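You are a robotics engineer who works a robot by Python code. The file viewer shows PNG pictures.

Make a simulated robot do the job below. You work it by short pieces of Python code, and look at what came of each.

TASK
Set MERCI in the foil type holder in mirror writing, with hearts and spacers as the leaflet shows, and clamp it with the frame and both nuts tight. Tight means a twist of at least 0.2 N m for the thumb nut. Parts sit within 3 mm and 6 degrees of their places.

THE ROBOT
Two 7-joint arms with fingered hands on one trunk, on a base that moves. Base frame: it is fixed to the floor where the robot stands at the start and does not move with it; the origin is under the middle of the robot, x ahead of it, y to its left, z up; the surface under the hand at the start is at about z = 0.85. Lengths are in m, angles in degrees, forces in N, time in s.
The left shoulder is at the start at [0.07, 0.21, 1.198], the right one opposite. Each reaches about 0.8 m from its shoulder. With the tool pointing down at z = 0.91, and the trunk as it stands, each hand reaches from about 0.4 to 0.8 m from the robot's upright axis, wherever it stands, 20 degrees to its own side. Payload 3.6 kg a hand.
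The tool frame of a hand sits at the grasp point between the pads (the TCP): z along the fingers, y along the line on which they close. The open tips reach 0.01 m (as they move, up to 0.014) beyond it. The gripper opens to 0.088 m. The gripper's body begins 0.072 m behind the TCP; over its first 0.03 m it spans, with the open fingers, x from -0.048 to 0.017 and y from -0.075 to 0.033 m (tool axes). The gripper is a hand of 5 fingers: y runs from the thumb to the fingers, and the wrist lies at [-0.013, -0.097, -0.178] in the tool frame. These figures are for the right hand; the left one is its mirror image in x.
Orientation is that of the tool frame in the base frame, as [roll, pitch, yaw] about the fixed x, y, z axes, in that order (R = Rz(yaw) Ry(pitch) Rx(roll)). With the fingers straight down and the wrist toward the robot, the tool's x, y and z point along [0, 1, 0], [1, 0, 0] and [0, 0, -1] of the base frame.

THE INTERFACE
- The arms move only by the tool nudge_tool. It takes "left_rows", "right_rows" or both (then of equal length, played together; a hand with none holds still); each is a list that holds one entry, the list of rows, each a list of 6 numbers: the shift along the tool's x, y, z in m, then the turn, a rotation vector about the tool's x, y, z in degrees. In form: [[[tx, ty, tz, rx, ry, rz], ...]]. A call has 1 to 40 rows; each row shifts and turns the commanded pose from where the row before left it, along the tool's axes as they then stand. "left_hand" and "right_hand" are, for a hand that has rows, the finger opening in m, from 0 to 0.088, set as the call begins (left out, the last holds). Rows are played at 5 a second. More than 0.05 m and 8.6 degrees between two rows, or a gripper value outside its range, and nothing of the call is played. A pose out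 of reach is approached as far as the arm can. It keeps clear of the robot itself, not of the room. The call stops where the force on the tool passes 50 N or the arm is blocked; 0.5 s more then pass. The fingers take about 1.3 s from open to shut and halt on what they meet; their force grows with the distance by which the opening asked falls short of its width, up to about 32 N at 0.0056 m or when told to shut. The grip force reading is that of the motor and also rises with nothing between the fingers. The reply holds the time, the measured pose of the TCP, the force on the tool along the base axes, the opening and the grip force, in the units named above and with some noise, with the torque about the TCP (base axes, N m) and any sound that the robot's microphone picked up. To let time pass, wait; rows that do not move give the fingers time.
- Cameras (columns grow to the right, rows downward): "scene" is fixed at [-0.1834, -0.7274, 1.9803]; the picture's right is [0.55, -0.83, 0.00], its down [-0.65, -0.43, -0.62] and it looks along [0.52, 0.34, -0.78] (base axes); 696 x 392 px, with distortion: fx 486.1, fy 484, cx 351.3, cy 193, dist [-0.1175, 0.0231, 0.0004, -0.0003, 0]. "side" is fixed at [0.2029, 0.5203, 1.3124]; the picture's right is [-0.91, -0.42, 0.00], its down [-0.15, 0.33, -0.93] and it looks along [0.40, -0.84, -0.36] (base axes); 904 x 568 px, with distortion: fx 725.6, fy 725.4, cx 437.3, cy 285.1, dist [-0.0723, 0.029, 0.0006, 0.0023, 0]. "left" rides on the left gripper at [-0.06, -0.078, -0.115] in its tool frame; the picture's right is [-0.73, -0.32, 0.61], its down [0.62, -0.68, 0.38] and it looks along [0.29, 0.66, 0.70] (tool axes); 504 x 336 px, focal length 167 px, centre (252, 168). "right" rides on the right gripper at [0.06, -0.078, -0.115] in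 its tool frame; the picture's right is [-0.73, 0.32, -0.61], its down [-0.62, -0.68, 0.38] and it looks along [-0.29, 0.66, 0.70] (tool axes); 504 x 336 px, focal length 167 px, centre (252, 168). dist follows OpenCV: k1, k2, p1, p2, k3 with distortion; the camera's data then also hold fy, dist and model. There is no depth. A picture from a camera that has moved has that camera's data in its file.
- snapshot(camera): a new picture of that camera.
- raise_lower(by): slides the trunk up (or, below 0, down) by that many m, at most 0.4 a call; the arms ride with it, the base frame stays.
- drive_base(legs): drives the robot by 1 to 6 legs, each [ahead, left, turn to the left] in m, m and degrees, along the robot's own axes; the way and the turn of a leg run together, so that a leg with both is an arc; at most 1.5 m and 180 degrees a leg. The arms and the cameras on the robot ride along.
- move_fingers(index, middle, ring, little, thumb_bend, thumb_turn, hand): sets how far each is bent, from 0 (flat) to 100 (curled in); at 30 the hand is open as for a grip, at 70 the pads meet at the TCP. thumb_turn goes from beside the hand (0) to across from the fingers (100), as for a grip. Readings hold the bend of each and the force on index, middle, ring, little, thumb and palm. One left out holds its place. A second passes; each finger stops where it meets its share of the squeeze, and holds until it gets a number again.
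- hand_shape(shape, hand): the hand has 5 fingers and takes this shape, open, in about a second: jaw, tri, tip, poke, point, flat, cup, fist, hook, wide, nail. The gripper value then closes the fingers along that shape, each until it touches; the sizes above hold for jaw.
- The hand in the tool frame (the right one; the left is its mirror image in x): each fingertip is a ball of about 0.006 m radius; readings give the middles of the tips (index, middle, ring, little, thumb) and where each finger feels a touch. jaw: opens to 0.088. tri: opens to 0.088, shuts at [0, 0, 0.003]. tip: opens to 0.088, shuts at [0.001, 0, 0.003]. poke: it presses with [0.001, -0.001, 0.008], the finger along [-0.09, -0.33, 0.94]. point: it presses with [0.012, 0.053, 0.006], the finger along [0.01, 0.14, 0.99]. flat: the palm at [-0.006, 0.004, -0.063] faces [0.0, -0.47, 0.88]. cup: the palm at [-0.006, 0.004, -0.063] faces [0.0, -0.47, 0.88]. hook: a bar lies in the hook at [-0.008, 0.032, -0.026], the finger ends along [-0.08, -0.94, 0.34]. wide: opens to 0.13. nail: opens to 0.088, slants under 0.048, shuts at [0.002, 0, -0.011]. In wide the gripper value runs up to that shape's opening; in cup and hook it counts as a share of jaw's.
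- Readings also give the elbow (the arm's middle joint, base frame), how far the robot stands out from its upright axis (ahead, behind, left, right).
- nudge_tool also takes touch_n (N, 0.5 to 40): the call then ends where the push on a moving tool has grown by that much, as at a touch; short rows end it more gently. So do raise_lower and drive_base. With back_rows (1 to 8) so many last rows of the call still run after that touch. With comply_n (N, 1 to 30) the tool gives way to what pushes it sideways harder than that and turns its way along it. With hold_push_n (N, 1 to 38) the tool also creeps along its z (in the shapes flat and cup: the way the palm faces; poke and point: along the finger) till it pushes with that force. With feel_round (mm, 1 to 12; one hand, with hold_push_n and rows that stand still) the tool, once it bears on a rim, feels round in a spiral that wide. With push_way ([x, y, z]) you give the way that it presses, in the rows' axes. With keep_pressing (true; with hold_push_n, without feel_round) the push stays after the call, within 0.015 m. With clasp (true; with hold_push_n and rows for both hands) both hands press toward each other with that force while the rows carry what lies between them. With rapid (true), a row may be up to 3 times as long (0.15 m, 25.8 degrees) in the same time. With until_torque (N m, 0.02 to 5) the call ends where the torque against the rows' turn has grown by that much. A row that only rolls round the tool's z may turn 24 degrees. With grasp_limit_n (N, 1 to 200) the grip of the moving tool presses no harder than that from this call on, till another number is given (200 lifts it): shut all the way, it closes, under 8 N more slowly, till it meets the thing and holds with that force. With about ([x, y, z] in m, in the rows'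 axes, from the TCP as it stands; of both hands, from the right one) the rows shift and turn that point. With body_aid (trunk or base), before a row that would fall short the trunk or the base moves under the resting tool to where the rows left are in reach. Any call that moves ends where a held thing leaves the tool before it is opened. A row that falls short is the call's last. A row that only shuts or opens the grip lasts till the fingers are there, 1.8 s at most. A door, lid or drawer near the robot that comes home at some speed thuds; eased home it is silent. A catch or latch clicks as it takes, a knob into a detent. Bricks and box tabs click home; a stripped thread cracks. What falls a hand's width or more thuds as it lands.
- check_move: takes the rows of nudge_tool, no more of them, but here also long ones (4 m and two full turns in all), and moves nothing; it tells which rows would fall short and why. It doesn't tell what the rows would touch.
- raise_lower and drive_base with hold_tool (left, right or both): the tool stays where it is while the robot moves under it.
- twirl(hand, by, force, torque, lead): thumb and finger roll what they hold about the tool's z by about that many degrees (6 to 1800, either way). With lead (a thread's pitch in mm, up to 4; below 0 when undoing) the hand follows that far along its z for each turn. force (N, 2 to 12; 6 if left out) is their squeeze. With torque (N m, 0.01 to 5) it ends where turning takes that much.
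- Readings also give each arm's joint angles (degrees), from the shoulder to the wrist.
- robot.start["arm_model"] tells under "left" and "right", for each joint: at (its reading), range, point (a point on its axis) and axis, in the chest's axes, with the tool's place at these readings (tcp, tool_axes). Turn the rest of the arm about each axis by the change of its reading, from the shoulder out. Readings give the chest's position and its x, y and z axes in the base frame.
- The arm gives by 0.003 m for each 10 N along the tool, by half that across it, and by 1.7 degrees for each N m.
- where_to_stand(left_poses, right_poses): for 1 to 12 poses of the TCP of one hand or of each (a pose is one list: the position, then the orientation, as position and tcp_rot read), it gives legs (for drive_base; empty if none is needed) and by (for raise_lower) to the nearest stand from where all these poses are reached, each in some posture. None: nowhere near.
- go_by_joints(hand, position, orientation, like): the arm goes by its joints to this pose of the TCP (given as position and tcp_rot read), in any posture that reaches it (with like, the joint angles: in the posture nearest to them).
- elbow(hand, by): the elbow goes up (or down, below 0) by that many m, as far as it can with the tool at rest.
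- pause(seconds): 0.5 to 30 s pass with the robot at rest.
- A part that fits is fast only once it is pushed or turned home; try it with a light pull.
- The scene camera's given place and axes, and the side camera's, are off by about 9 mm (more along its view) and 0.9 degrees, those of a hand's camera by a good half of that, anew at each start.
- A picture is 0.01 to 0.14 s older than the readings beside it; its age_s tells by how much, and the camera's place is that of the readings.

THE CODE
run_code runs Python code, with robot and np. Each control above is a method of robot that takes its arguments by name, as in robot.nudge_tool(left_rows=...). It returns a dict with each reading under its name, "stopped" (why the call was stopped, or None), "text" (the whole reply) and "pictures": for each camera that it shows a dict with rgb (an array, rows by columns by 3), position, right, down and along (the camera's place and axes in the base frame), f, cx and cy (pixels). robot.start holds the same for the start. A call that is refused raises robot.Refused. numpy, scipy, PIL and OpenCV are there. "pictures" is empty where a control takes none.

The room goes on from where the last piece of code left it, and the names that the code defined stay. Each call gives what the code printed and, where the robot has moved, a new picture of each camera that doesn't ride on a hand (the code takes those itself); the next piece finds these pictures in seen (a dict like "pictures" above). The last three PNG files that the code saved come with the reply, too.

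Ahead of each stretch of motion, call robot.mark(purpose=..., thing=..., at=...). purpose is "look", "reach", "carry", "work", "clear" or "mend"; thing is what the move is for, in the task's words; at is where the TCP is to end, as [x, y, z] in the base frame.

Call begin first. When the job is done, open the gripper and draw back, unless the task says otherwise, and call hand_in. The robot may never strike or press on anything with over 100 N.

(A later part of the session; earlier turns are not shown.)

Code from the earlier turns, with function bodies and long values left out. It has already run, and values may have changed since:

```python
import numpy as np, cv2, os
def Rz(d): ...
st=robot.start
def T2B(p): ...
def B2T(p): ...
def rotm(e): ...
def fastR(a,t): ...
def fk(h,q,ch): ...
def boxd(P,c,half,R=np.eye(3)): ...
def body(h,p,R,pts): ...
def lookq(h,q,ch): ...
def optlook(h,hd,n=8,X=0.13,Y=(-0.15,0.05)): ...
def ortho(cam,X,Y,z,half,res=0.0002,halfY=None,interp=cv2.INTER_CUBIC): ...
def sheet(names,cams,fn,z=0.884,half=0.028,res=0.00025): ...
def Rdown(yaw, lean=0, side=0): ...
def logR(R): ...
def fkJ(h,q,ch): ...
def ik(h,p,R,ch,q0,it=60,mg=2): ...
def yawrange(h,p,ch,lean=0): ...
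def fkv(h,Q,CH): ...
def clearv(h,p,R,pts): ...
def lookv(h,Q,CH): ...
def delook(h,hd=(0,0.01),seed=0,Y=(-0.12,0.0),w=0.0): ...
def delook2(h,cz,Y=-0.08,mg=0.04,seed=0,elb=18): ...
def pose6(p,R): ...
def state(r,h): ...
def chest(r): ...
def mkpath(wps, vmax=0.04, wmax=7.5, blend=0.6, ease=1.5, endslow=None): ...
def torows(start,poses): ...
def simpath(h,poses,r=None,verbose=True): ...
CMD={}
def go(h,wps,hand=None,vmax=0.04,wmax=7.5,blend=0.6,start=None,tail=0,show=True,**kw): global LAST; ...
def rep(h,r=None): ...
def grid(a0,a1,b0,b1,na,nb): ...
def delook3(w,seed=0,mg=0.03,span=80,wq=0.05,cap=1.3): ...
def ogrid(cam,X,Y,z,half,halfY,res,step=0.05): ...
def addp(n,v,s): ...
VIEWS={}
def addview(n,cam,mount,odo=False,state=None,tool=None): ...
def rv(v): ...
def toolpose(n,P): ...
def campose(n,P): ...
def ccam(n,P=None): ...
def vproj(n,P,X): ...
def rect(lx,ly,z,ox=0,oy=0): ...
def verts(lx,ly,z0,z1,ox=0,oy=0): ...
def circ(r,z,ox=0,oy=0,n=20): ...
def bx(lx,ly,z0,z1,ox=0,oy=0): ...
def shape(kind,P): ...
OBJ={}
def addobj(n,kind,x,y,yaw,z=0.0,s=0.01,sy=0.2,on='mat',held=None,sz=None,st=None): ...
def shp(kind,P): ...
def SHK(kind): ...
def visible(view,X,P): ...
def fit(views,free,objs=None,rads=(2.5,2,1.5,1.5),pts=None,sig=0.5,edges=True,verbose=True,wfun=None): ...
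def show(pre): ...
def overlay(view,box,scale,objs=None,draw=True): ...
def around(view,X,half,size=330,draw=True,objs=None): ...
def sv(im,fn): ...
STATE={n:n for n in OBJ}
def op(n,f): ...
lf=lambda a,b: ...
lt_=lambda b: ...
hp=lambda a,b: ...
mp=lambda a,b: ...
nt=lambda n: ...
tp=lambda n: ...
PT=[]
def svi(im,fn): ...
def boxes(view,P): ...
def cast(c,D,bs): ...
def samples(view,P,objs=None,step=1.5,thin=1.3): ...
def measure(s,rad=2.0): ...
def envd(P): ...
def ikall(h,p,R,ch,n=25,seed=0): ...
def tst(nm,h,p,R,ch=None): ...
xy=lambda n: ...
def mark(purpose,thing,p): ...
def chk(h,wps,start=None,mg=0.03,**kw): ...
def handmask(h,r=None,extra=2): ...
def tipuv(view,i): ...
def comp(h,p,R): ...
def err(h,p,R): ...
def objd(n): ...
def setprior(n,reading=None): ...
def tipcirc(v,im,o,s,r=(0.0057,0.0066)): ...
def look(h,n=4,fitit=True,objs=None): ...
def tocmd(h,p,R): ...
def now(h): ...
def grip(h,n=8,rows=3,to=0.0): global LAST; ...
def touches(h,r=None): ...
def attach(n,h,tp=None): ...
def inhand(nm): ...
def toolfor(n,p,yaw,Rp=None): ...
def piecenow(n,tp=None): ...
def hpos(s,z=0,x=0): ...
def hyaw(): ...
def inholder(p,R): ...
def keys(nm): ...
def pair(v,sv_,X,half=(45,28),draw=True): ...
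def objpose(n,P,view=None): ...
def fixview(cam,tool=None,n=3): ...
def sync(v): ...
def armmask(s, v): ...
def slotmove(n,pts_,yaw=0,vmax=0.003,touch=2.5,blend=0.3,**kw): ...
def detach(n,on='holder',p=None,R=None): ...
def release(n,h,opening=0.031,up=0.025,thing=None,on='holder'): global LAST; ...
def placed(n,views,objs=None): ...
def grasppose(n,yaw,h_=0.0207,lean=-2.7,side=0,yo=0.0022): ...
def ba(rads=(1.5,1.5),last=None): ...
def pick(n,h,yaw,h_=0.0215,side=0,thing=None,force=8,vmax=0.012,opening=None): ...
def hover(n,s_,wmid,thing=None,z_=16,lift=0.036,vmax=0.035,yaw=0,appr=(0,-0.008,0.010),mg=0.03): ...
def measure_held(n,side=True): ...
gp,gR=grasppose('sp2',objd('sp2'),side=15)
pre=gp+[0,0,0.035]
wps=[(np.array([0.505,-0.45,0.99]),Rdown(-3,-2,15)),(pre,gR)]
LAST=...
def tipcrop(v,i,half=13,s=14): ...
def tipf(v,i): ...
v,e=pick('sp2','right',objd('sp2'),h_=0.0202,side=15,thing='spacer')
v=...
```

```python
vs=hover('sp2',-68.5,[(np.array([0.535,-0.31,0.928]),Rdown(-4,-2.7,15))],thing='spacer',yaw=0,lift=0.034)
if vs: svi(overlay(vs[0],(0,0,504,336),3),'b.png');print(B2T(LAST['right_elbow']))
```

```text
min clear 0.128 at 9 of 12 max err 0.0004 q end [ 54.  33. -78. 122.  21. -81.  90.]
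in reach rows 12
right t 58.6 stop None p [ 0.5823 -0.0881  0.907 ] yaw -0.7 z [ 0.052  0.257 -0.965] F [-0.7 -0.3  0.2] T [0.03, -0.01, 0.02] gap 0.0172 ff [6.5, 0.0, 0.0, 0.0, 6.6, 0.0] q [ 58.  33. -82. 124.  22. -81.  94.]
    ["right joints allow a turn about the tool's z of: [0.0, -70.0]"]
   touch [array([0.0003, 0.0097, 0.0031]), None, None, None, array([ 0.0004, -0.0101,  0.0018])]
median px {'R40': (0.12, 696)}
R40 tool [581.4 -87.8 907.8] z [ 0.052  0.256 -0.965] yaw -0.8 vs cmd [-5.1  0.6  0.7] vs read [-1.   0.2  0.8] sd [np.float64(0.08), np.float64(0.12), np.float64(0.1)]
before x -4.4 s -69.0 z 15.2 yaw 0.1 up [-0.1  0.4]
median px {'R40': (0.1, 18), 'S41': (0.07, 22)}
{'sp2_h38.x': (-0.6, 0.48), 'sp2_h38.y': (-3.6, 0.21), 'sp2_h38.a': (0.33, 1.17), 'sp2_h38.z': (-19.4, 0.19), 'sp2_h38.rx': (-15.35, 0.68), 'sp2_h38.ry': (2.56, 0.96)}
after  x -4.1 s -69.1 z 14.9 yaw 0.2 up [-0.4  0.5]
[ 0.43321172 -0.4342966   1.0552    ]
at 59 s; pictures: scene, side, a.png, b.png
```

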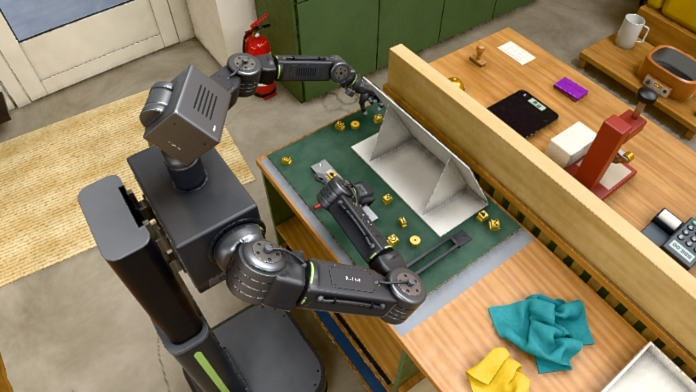

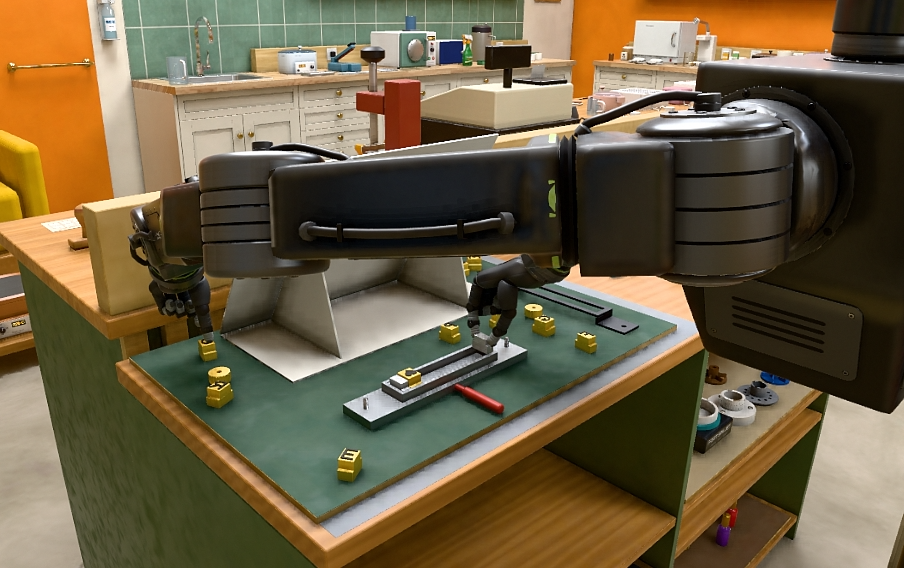

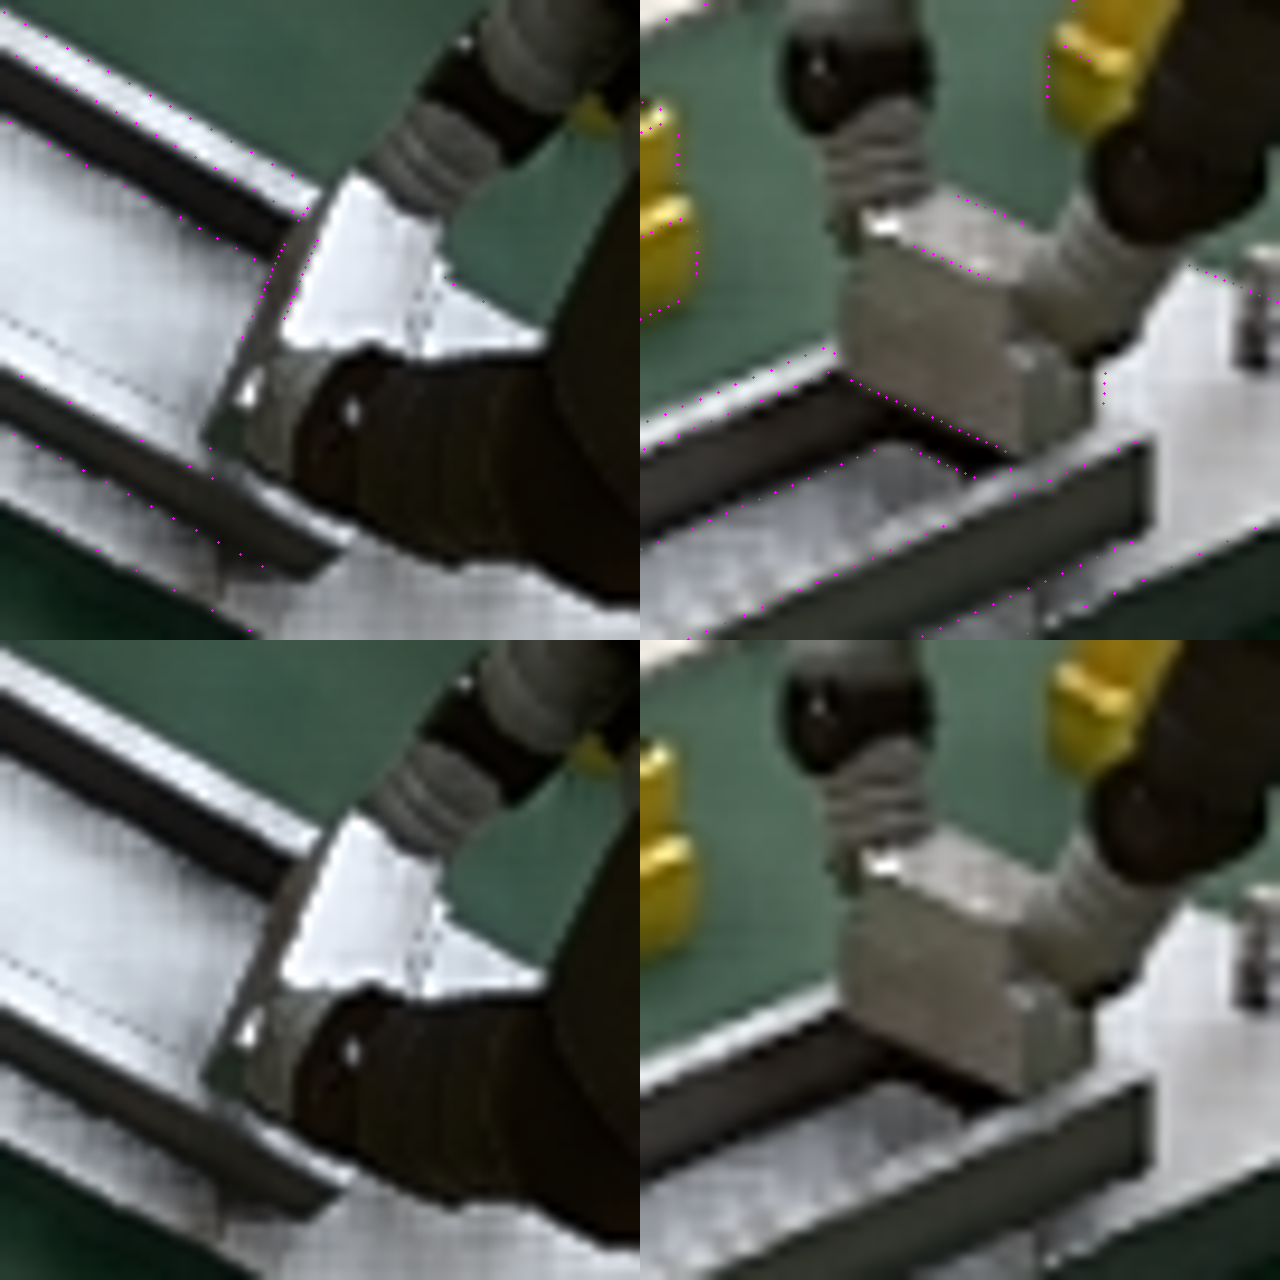

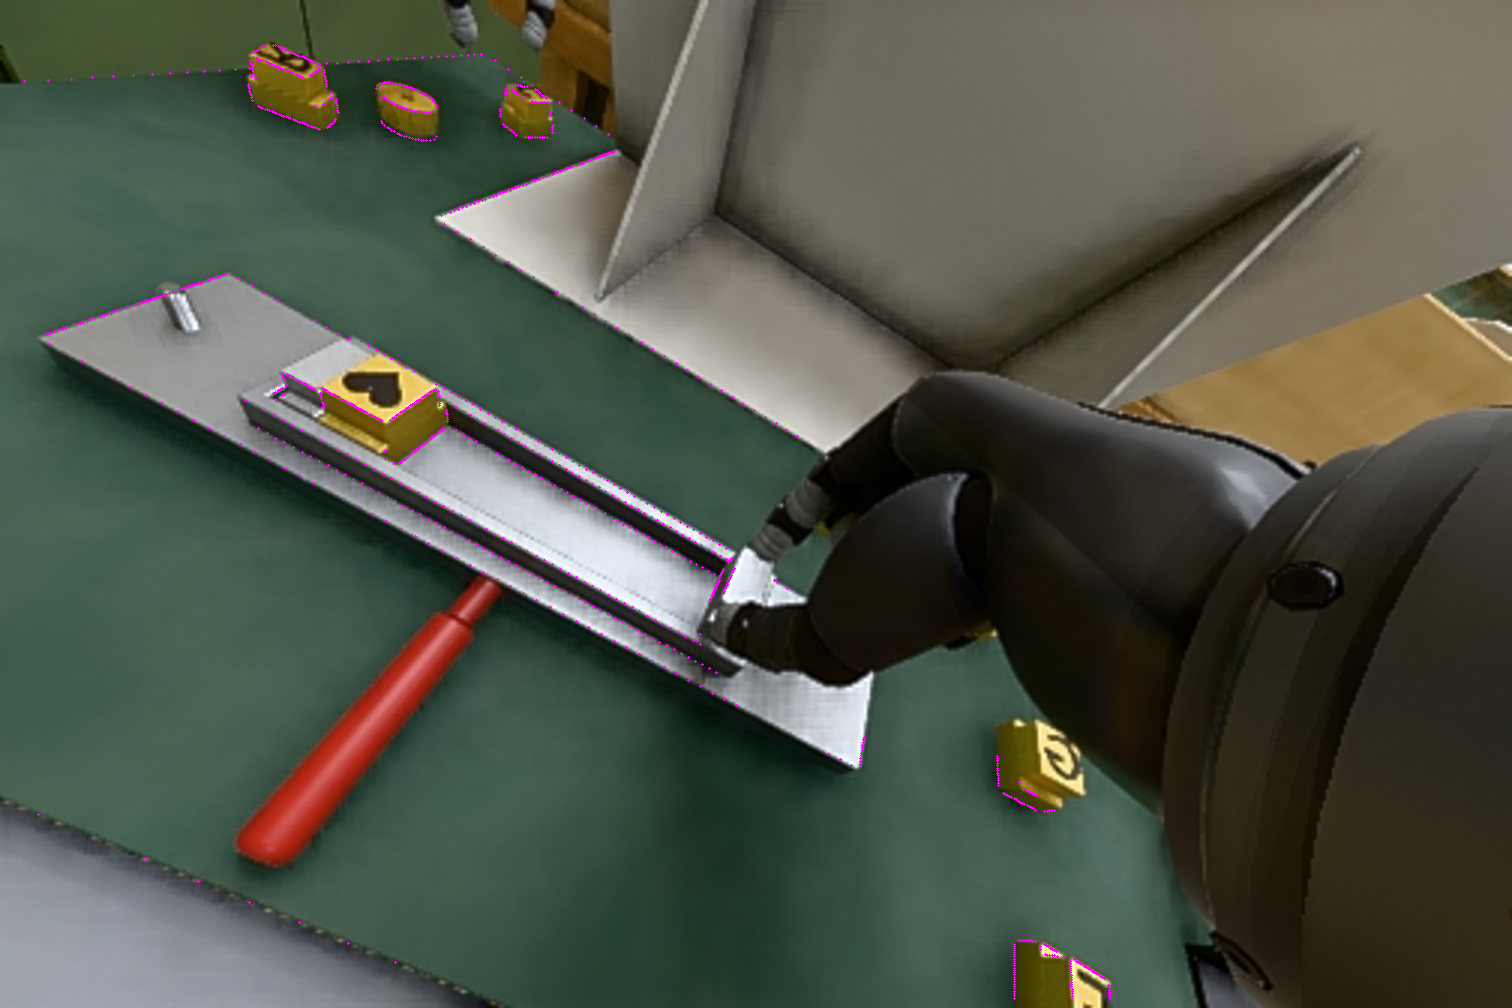

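```python
print(np.degrees(logR(now('right')[1]@CMD['right'][1].T)),np.degrees(logR(now('left')[1]@CMD['left'][1].T)),LAST['chest axes'],LAST['chest position'])
mark('carry','spacer',toolfor('sp2',hpos(-0.0717),hyaw())[0])
r=slotmove('sp2',[(0.1,-69,14.6),(0.1,-69,8),(0.1,-71.3,3.5),(0.1,-71.5,0.3)],yaw=0,vmax=0.0025)
def after(n):
    h=OBJ[STATE[n]]['held'];v=look(h);s=fixview('side',{h:v});armmask(s,v);print(inholder(*piecenow(n)))
    X=piecenow(n)[0]+[0,0,0.012];svi(np.vstack([pair(v,s,X,half=(34,26)),pair(v,s,X,half=(34,26),draw=False)]),'a.png');return v,s
vs=after('sp2')
```

```text
[-0.30561849 -0.19617496  0.08606017] [-0.14051445  0.05401842  0.08302255] [[0.9329, -0.3601, -0.0033], [0.3601, 0.9329, -0.0006], [0.0032, -0.0007, 1.0]] [0.0966, -0.1242, 1.1987]
right t 60.3 stop stopped in row 6 (right hand): the force on the tool changed by as much as was asked; the commanded pose now lies on the row's line, as far along as the tool got p [ 0.5894 -0.0876  0.9043] yaw -0.7 z [ 0.042  0.272 -0.961] F [ 0.4 -0.4  0.5] T [0.0, 0.01, 0.01] gap 0.0172 ff [6.9, 0.2, 0.0, 0.0, 6.9, 0.0] q [ 64.  34. -88. 122.  24. -77.  98.]
    ["right joints allow a turn about the tool's z of: [80.0, -80.0]", "stopped in row 6 (right hand): the force on the tool changed by as much as was asked; the commanded pose now lies on the row's line, as far along as the tool got"]
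   touch [array([-0.0001,  0.0101,  0.0034]), None, None, None, array([ 0.0002, -0.0106,  0.0034])]
median px {'R42': (0.12, 716)}
R42 tool [588.9 -87.5 905.2] z [ 0.042  0.273 -0.961] yaw -0.7 vs cmd [-0.5  0.1  0.9] vs read [-0.5  0.1  0.9] sd [np.float64(0.08), np.float64(0.13), np.float64(0.15)]
x 3.3 s -68.4 z 12.2 yaw 0.3 up [ 0.1 -0.5]
at 60 s; pictures: scene, side, a.png
```

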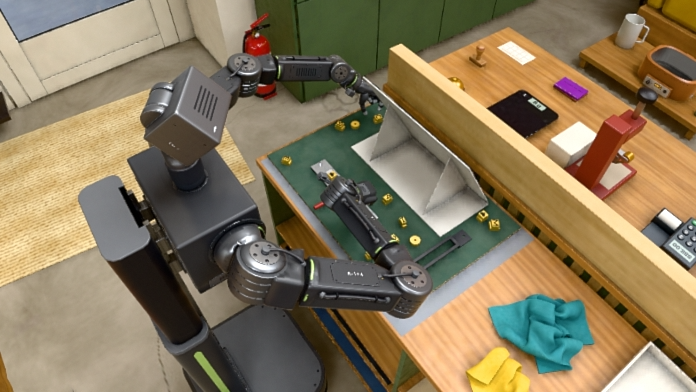

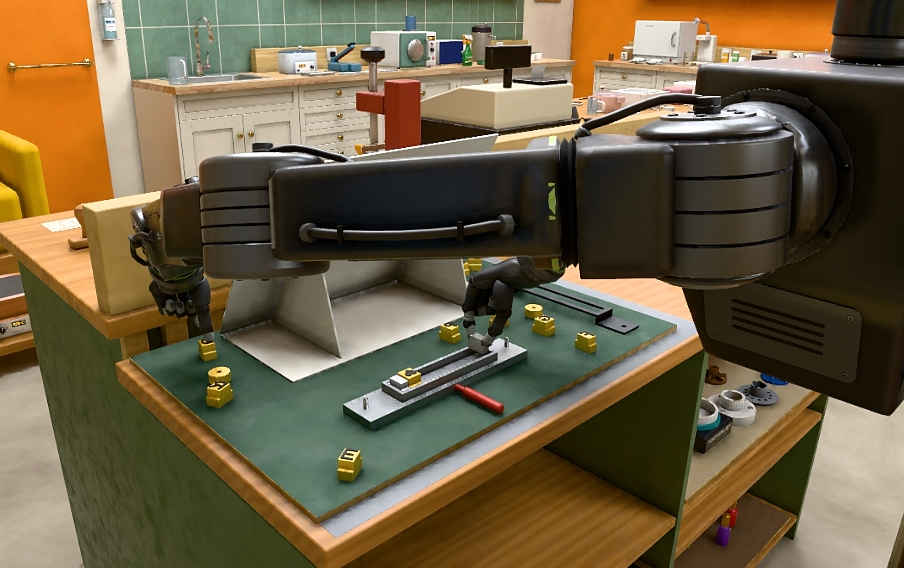

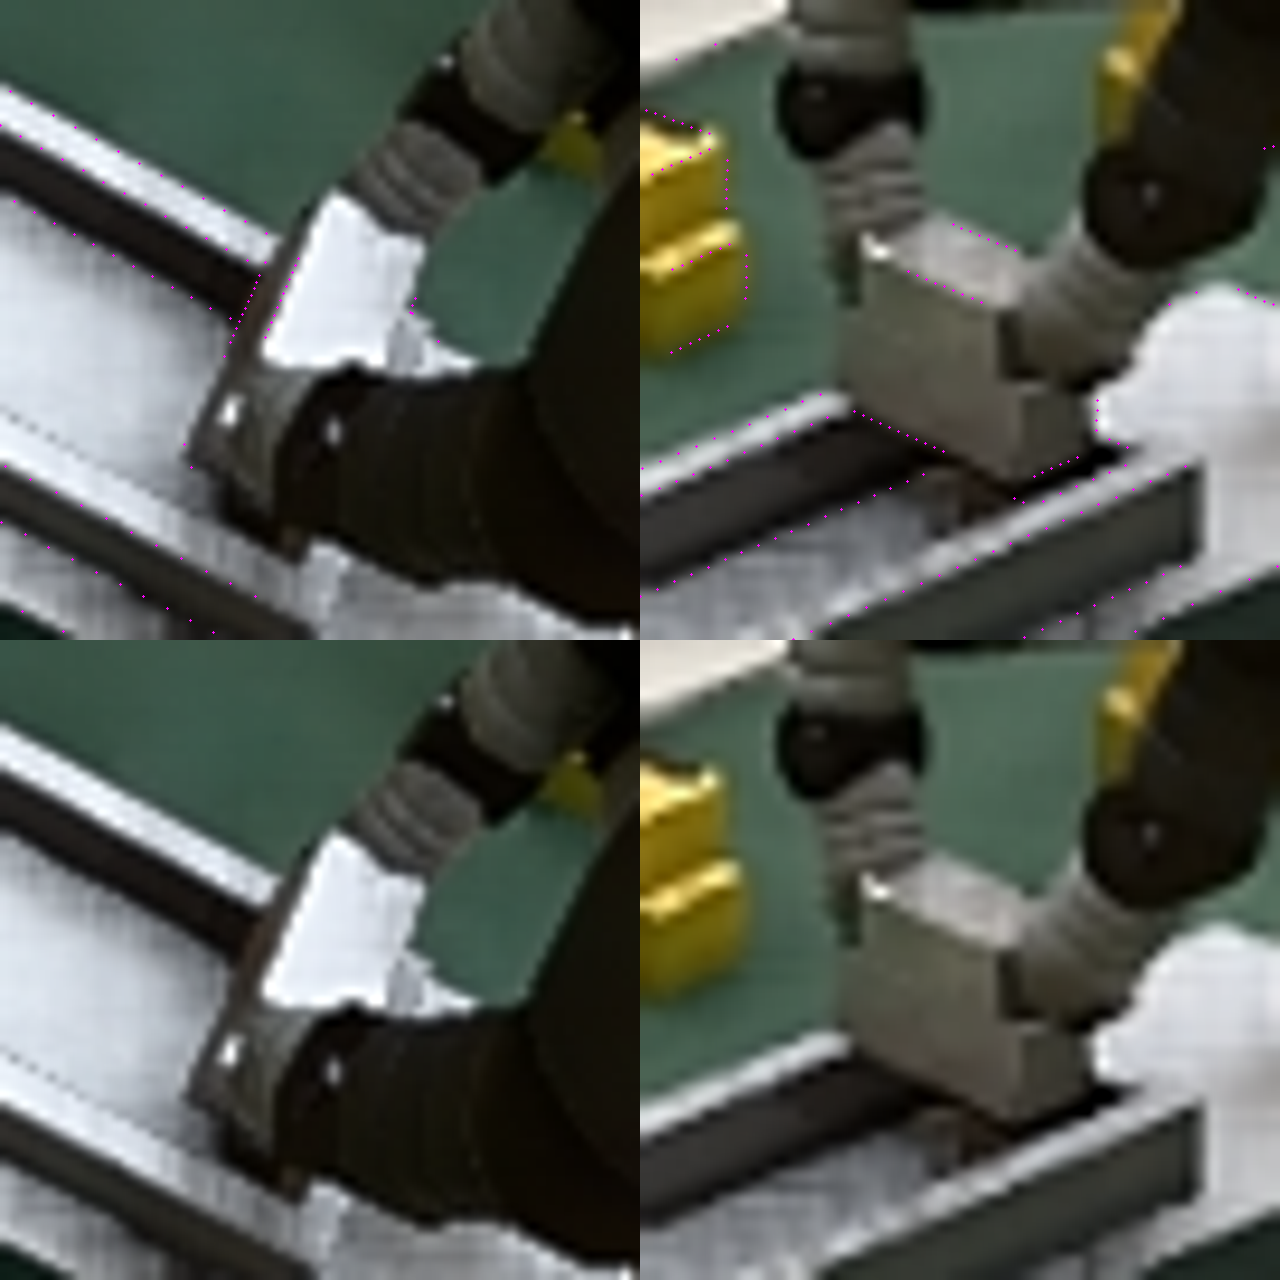

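```python
mark('mend','spacer',toolfor('sp2',hpos(-0.0717),hyaw())[0])
r=slotmove('sp2',[(2.0,-68.5,13.2),(0.1,-68.7,13.0),(0.1,-69,8),(0.1,-71.3,3.5),(0.1,-71.5,0.5)],yaw=0,vmax=0.002)
vs=after('sp2')
```

```text
right t 62.0 stop stopped in row 6 (right hand): the force on the tool changed by as much as was asked; the commanded pose now lies on the row's line, as far along as the tool got p [ 0.5849 -0.0859  0.9026] yaw -1.1 z [ 0.047  0.262 -0.964] F [ 1.6 -0.  -0.2] T [0.01, -0.06, -0.02] gap 0.0169 ff [7.4, 0.0, 0.0, 0.0, 6.5, 0.0] q [ 69.  33. -94. 123.  25. -77. 103.]
    ["right joints allow a turn about the tool's z of: [80.0, -360.0]", "stopped in row 6 (right hand): the force on the tool changed by as much as was asked; the commanded pose now lies on the row's line, as far along as the tool got"]
   touch [array([-0.0002,  0.0107,  0.003 ]), None, None, None, array([ 0.    , -0.0098,  0.002 ])]
median px {'R44': (0.13, 706)}
R44 tool [584.8 -86.4 903.6] z [ 0.047  0.261 -0.964] yaw -1.1 vs cmd [-0.2 -0.5  1. ] vs read [-0.2 -0.5  1. ] sd [np.float64(0.08), np.float64(0.12), np.float64(0.11)]
x -0.8 s -67.6 z 10.7 yaw -0.1 up [-0.   0.2]
at 62 s; pictures: scene, side, a.png
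```

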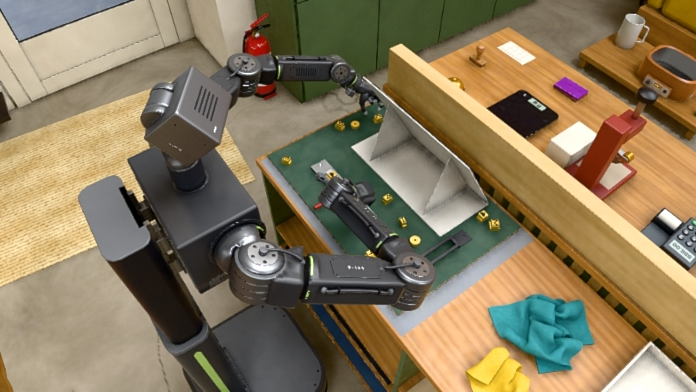

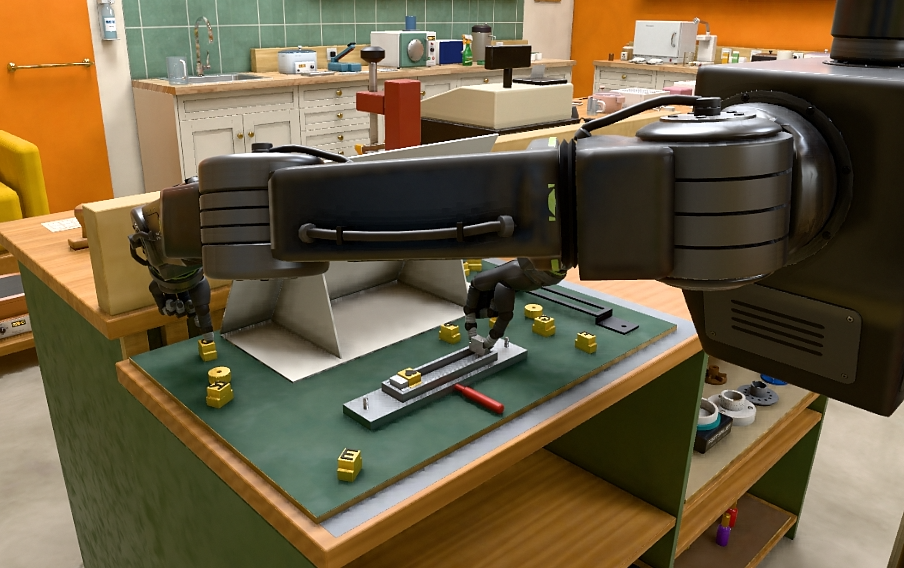

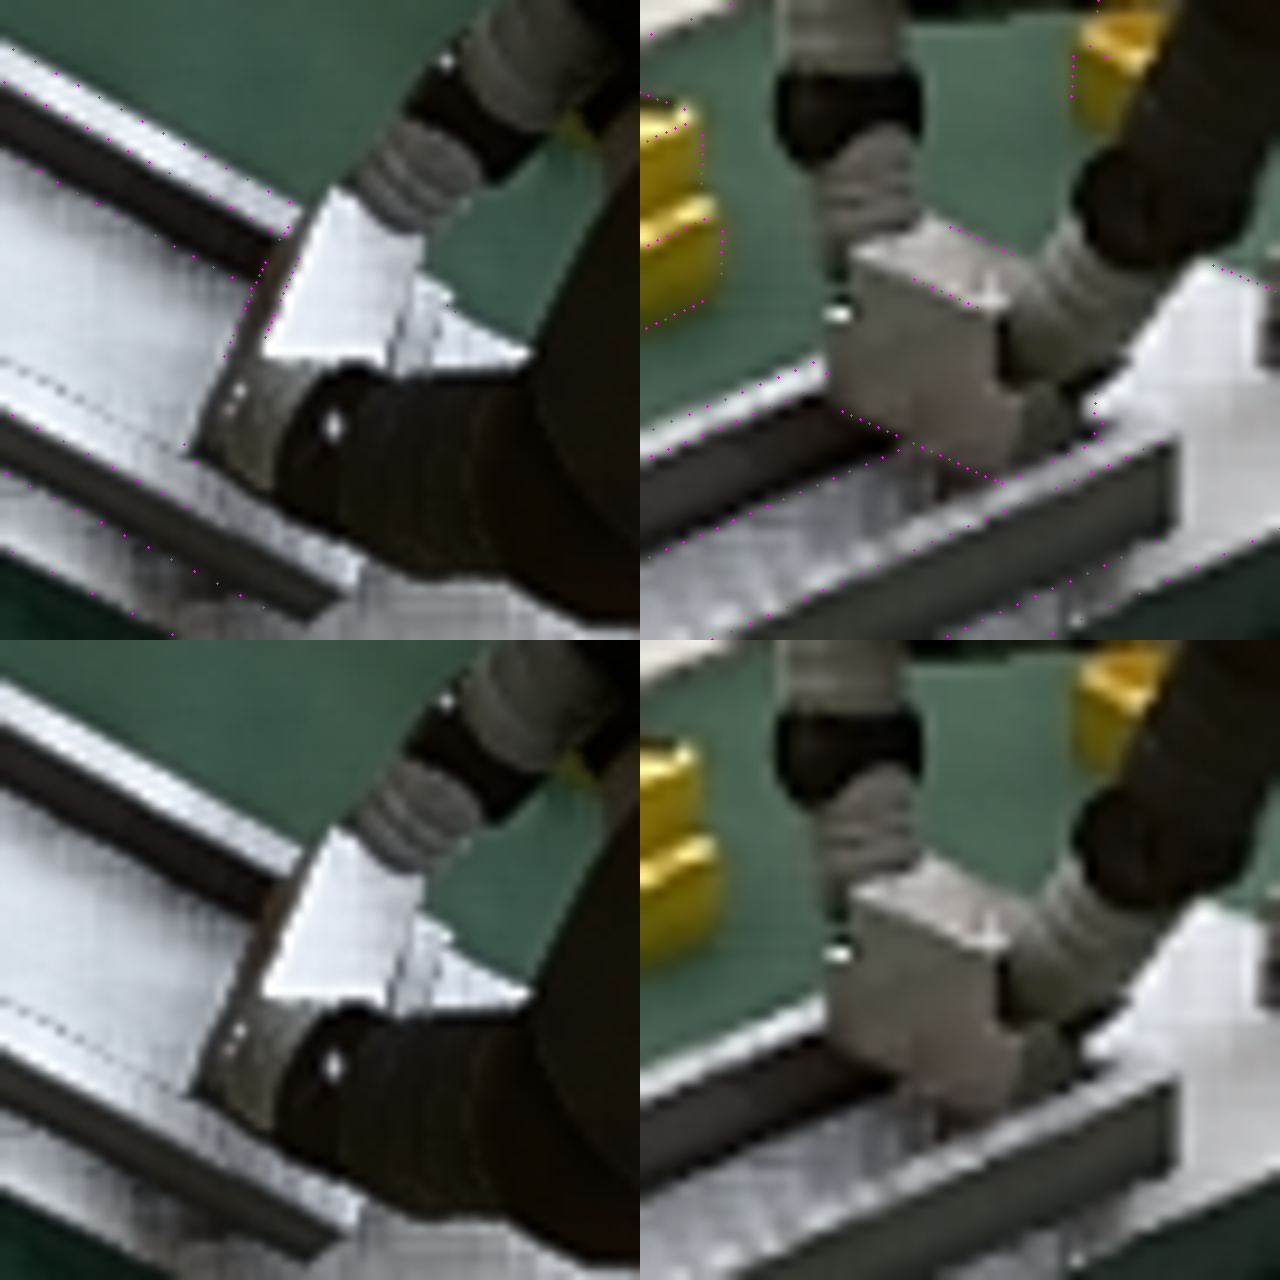

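```python
mark('carry','spacer',toolfor('sp2',hpos(-0.0717),hyaw())[0])
r=slotmove('sp2',[(-0.1,-68.2,9),(-0.1,-71.3,3.5),(-0.1,-71.5,0.5)],yaw=0,vmax=0.0025,touch=3.5)
vs=after('sp2')
```

```text
right t 64.1 stop stopped in row 6 (right hand): the force on the tool changed by as much as was asked; the commanded pose now lies on the row's line, as far along as the tool got p [ 0.5868 -0.0906  0.8956] yaw -1.3 z [ 0.046  0.261 -0.964] F [-0.6  0.3 -0.7] T [0.0, -0.02, -0.02] gap 0.0169 ff [6.8, 0.1, 0.1, 0.0, 7.0, 0.0] q [ 68.  34. -95. 122.  24. -76. 103.]
    ["right joints allow a turn about the tool's z of: [70.0, -360.0]", "stopped in row 6 (right hand): the force on the tool changed by as much as was asked; the commanded pose now lies on the row's line, as far along as the tool got"]
   touch [array([0.0001, 0.0104, 0.003 ]), None, None, None, array([ 0.0012, -0.0114,  0.0037])]
median px {'R46': (0.13, 703)}
R46 tool [585.7 -90.7 895.8] z [ 0.045  0.261 -0.964] yaw -1.2 vs cmd [-1.1 -0.1  0.2] vs read [-1.1 -0.1  0.2] sd [np.float64(0.08), np.float64(0.11), np.float64(0.1)]
x 0.1 s -71.9 z 2.9 yaw -0.1 up [0.1 0.2]
at 64 s; pictures: scene, side, a.png
```

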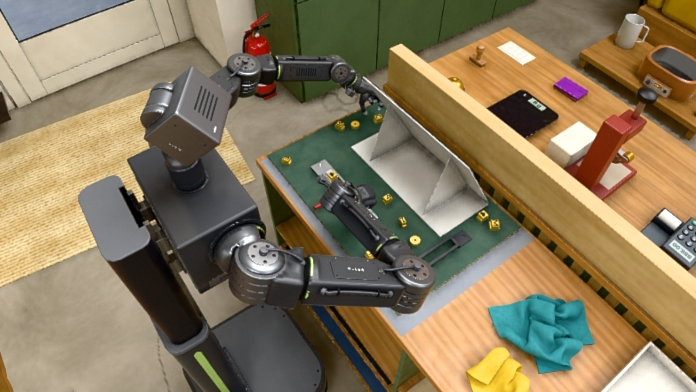

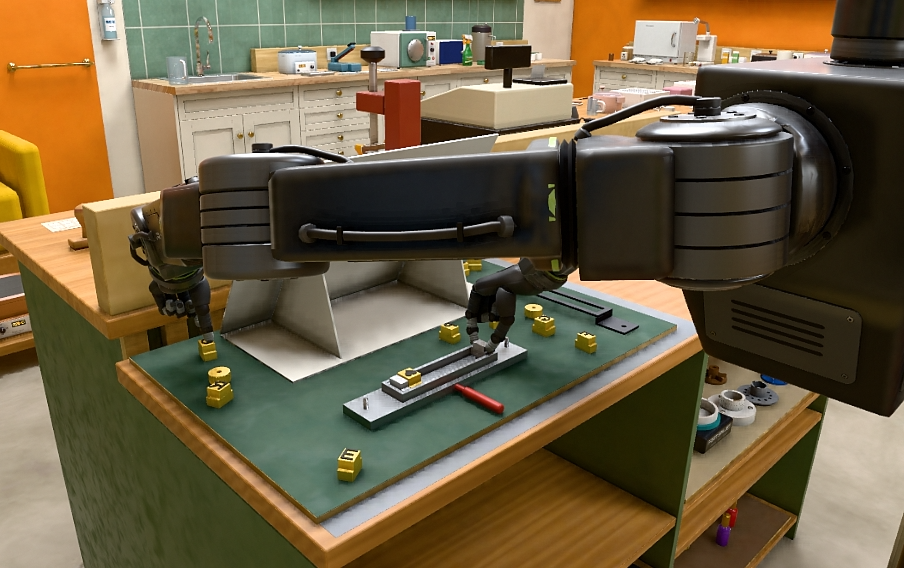

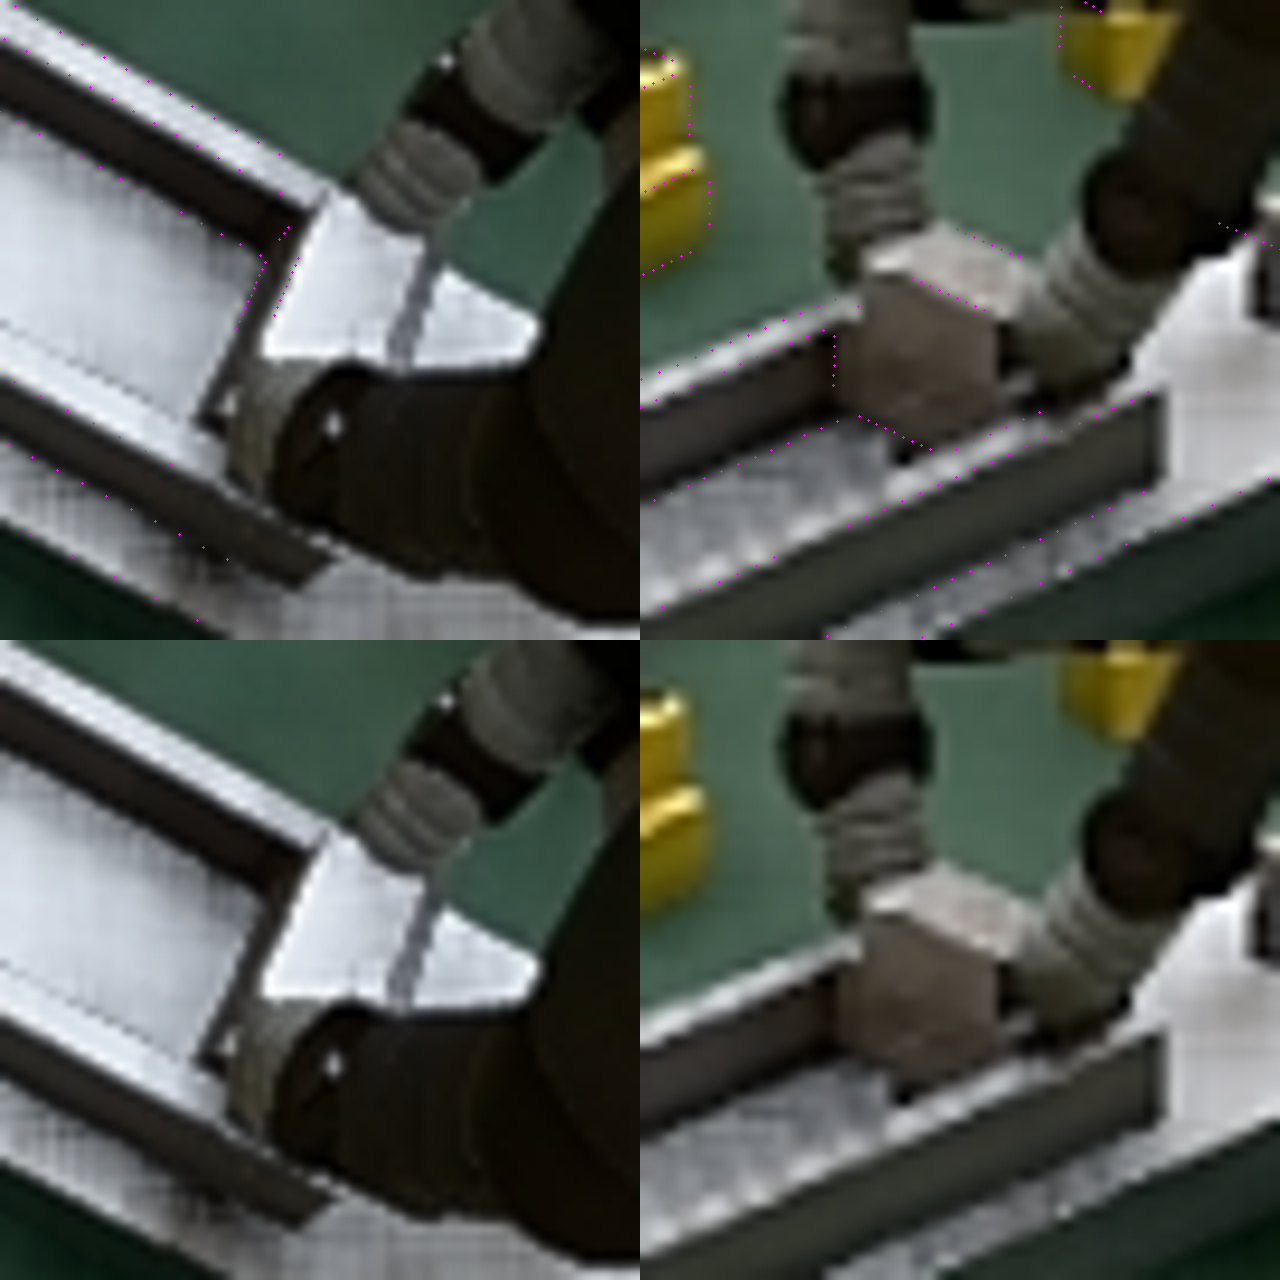

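```python
release('sp2','right',thing='spacer')
v=look('right');s=fixview('side');placed('sp2',[v,s],['heart1','sp1'])
X=hpos(-0.07,0.012);svi(np.vstack([pair(v,s,X,half=(34,26)),pair(v,s,X,half=(34,26),draw=False)]),'a.png')
gp,gR=grasppose('heart2',objd('heart2')-180,0.0215,side=24);pre=gp+[-0.018,-0.008,0.032]
wps=[(np.array([0.61,-0.2,0.935]),Rdown(-2,-2.7,19)),(np.array([0.70,-0.335,0.93]),gR),tocmd('right',pre,gR)]
if chk('right',wps,mg=0.015):
    mark('reach','heart',gp);go('right',wps,hand=0.036,tail=2);print(B2T(LAST['right_elbow']))
    v=look('right');ba();show(('heart2','M.','w.','leaf'));svi(overlay(v,(0,0,504,336),3),'b.png')
```

```text
right t 66.2 stop None p [ 0.5878 -0.089   0.9201] yaw -1.0 z [ 0.047  0.262 -0.964] F [-0.3  0.5 -0.8] T [-0.01, -0.01, -0.01] gap 0.0312 ff [0.0, 0.0, 0.1, 0.0, 0.0, 0.0] q [ 74.  34. -96. 124.  29. -77. 104.]
    ["right joints allow a turn about the tool's z of: [120.0, -360.0]"]
median px {'R49': (0.11, 754)}
R49 tool [586.8 -90.1 920.6] z [ 0.047  0.262 -0.964] yaw -1.1 vs cmd [0.  0.5 0. ] vs read [-1.1 -1.2  0.5] sd [np.float64(0.08), np.float64(0.09), np.float64(0.11)]
median px {'R49': (0.09, 83), 'S50': (0.26, 70)}
sp2 x 1.0 s -71.9 z 0.0 yaw -0.7 up [0. 0.] sd 0.12
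heart1 x 0.5 s 55.4 z 0.0 yaw -179.6 up [0. 0.] sd 0.1
sp1 x 0.8 s 70.6 z 0.0 yaw -0.1 up [0. 0.] sd 0.28
min clear 0.02 at 11 of 12 max err 0.0004 q end [ 78.  39. -94.  55.  99. -31.  21.]
in reach rows 12
right t 69.3 stop None p [ 0.8371 -0.3323  0.9119] yaw -3.1 z [ 0.063  0.407 -0.911] F [ 0.2 -0.   0.2] T [0.03, -0.02, -0.01] gap 0.0346 ff [0.0, 0.1, 0.0, 0.1, 0.1, 0.0] q [ 77.  40. -92.  57.  97. -31.  22.]
    ["right joints allow a turn about the tool's z of: [70.0, 0.0]"]
[ 0.44722664 -0.46662108  1.1388    ]
median px {'R51': (0.24, 245)}
R51 tool [ 836.5 -331.6  912.1] z [ 0.063  0.408 -0.911] yaw -3.1 vs cmd [-1.8  0.4 -2.2] vs read [-0.6  0.7  0.2] sd [np.float64(0.15), np.float64(0.09), np.float64(0.2)]
{'leaf.lx': (192.9, 1.04), 'leaf.ly': (420.8, 0.36), 'leaf.t': (2.1, 0.09), 'leaf.tx': (-53.9, 0.74), 'leaf.tz': (263.9, 0.51), 'w.sp': (12.3, 0.1), 'w.heart': (20.2, 0.14), 'w.M': (24.5, 0.55), 'w.E': (17.3, 0.28), 'w.R': (19.9, 0.32), 'w.C': (18.0, 0.24), 'w.I': (11.9, 0.07), 'w.P': (16.1, 0.09), 'w.G': (21.2, 0.14), 'w.F': (15.0, 0.09), 'leaf.x': (810.9, 0.6), 'leaf.y': (-88.5, 0.28), 'leaf.a': (0.11, 0.05), 'heart2.x': (854.5, 0.43), 'heart2.y': (-322.4, 0.37), 'heart2.a': (177.4, 0.84), 'M.x': (860.4, 0.51), 'M.y': (-364.4, 0.45), 'M.a': (140.29, 2.06)}
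at 69 s; pictures: scene, side, a.png, b.png
```

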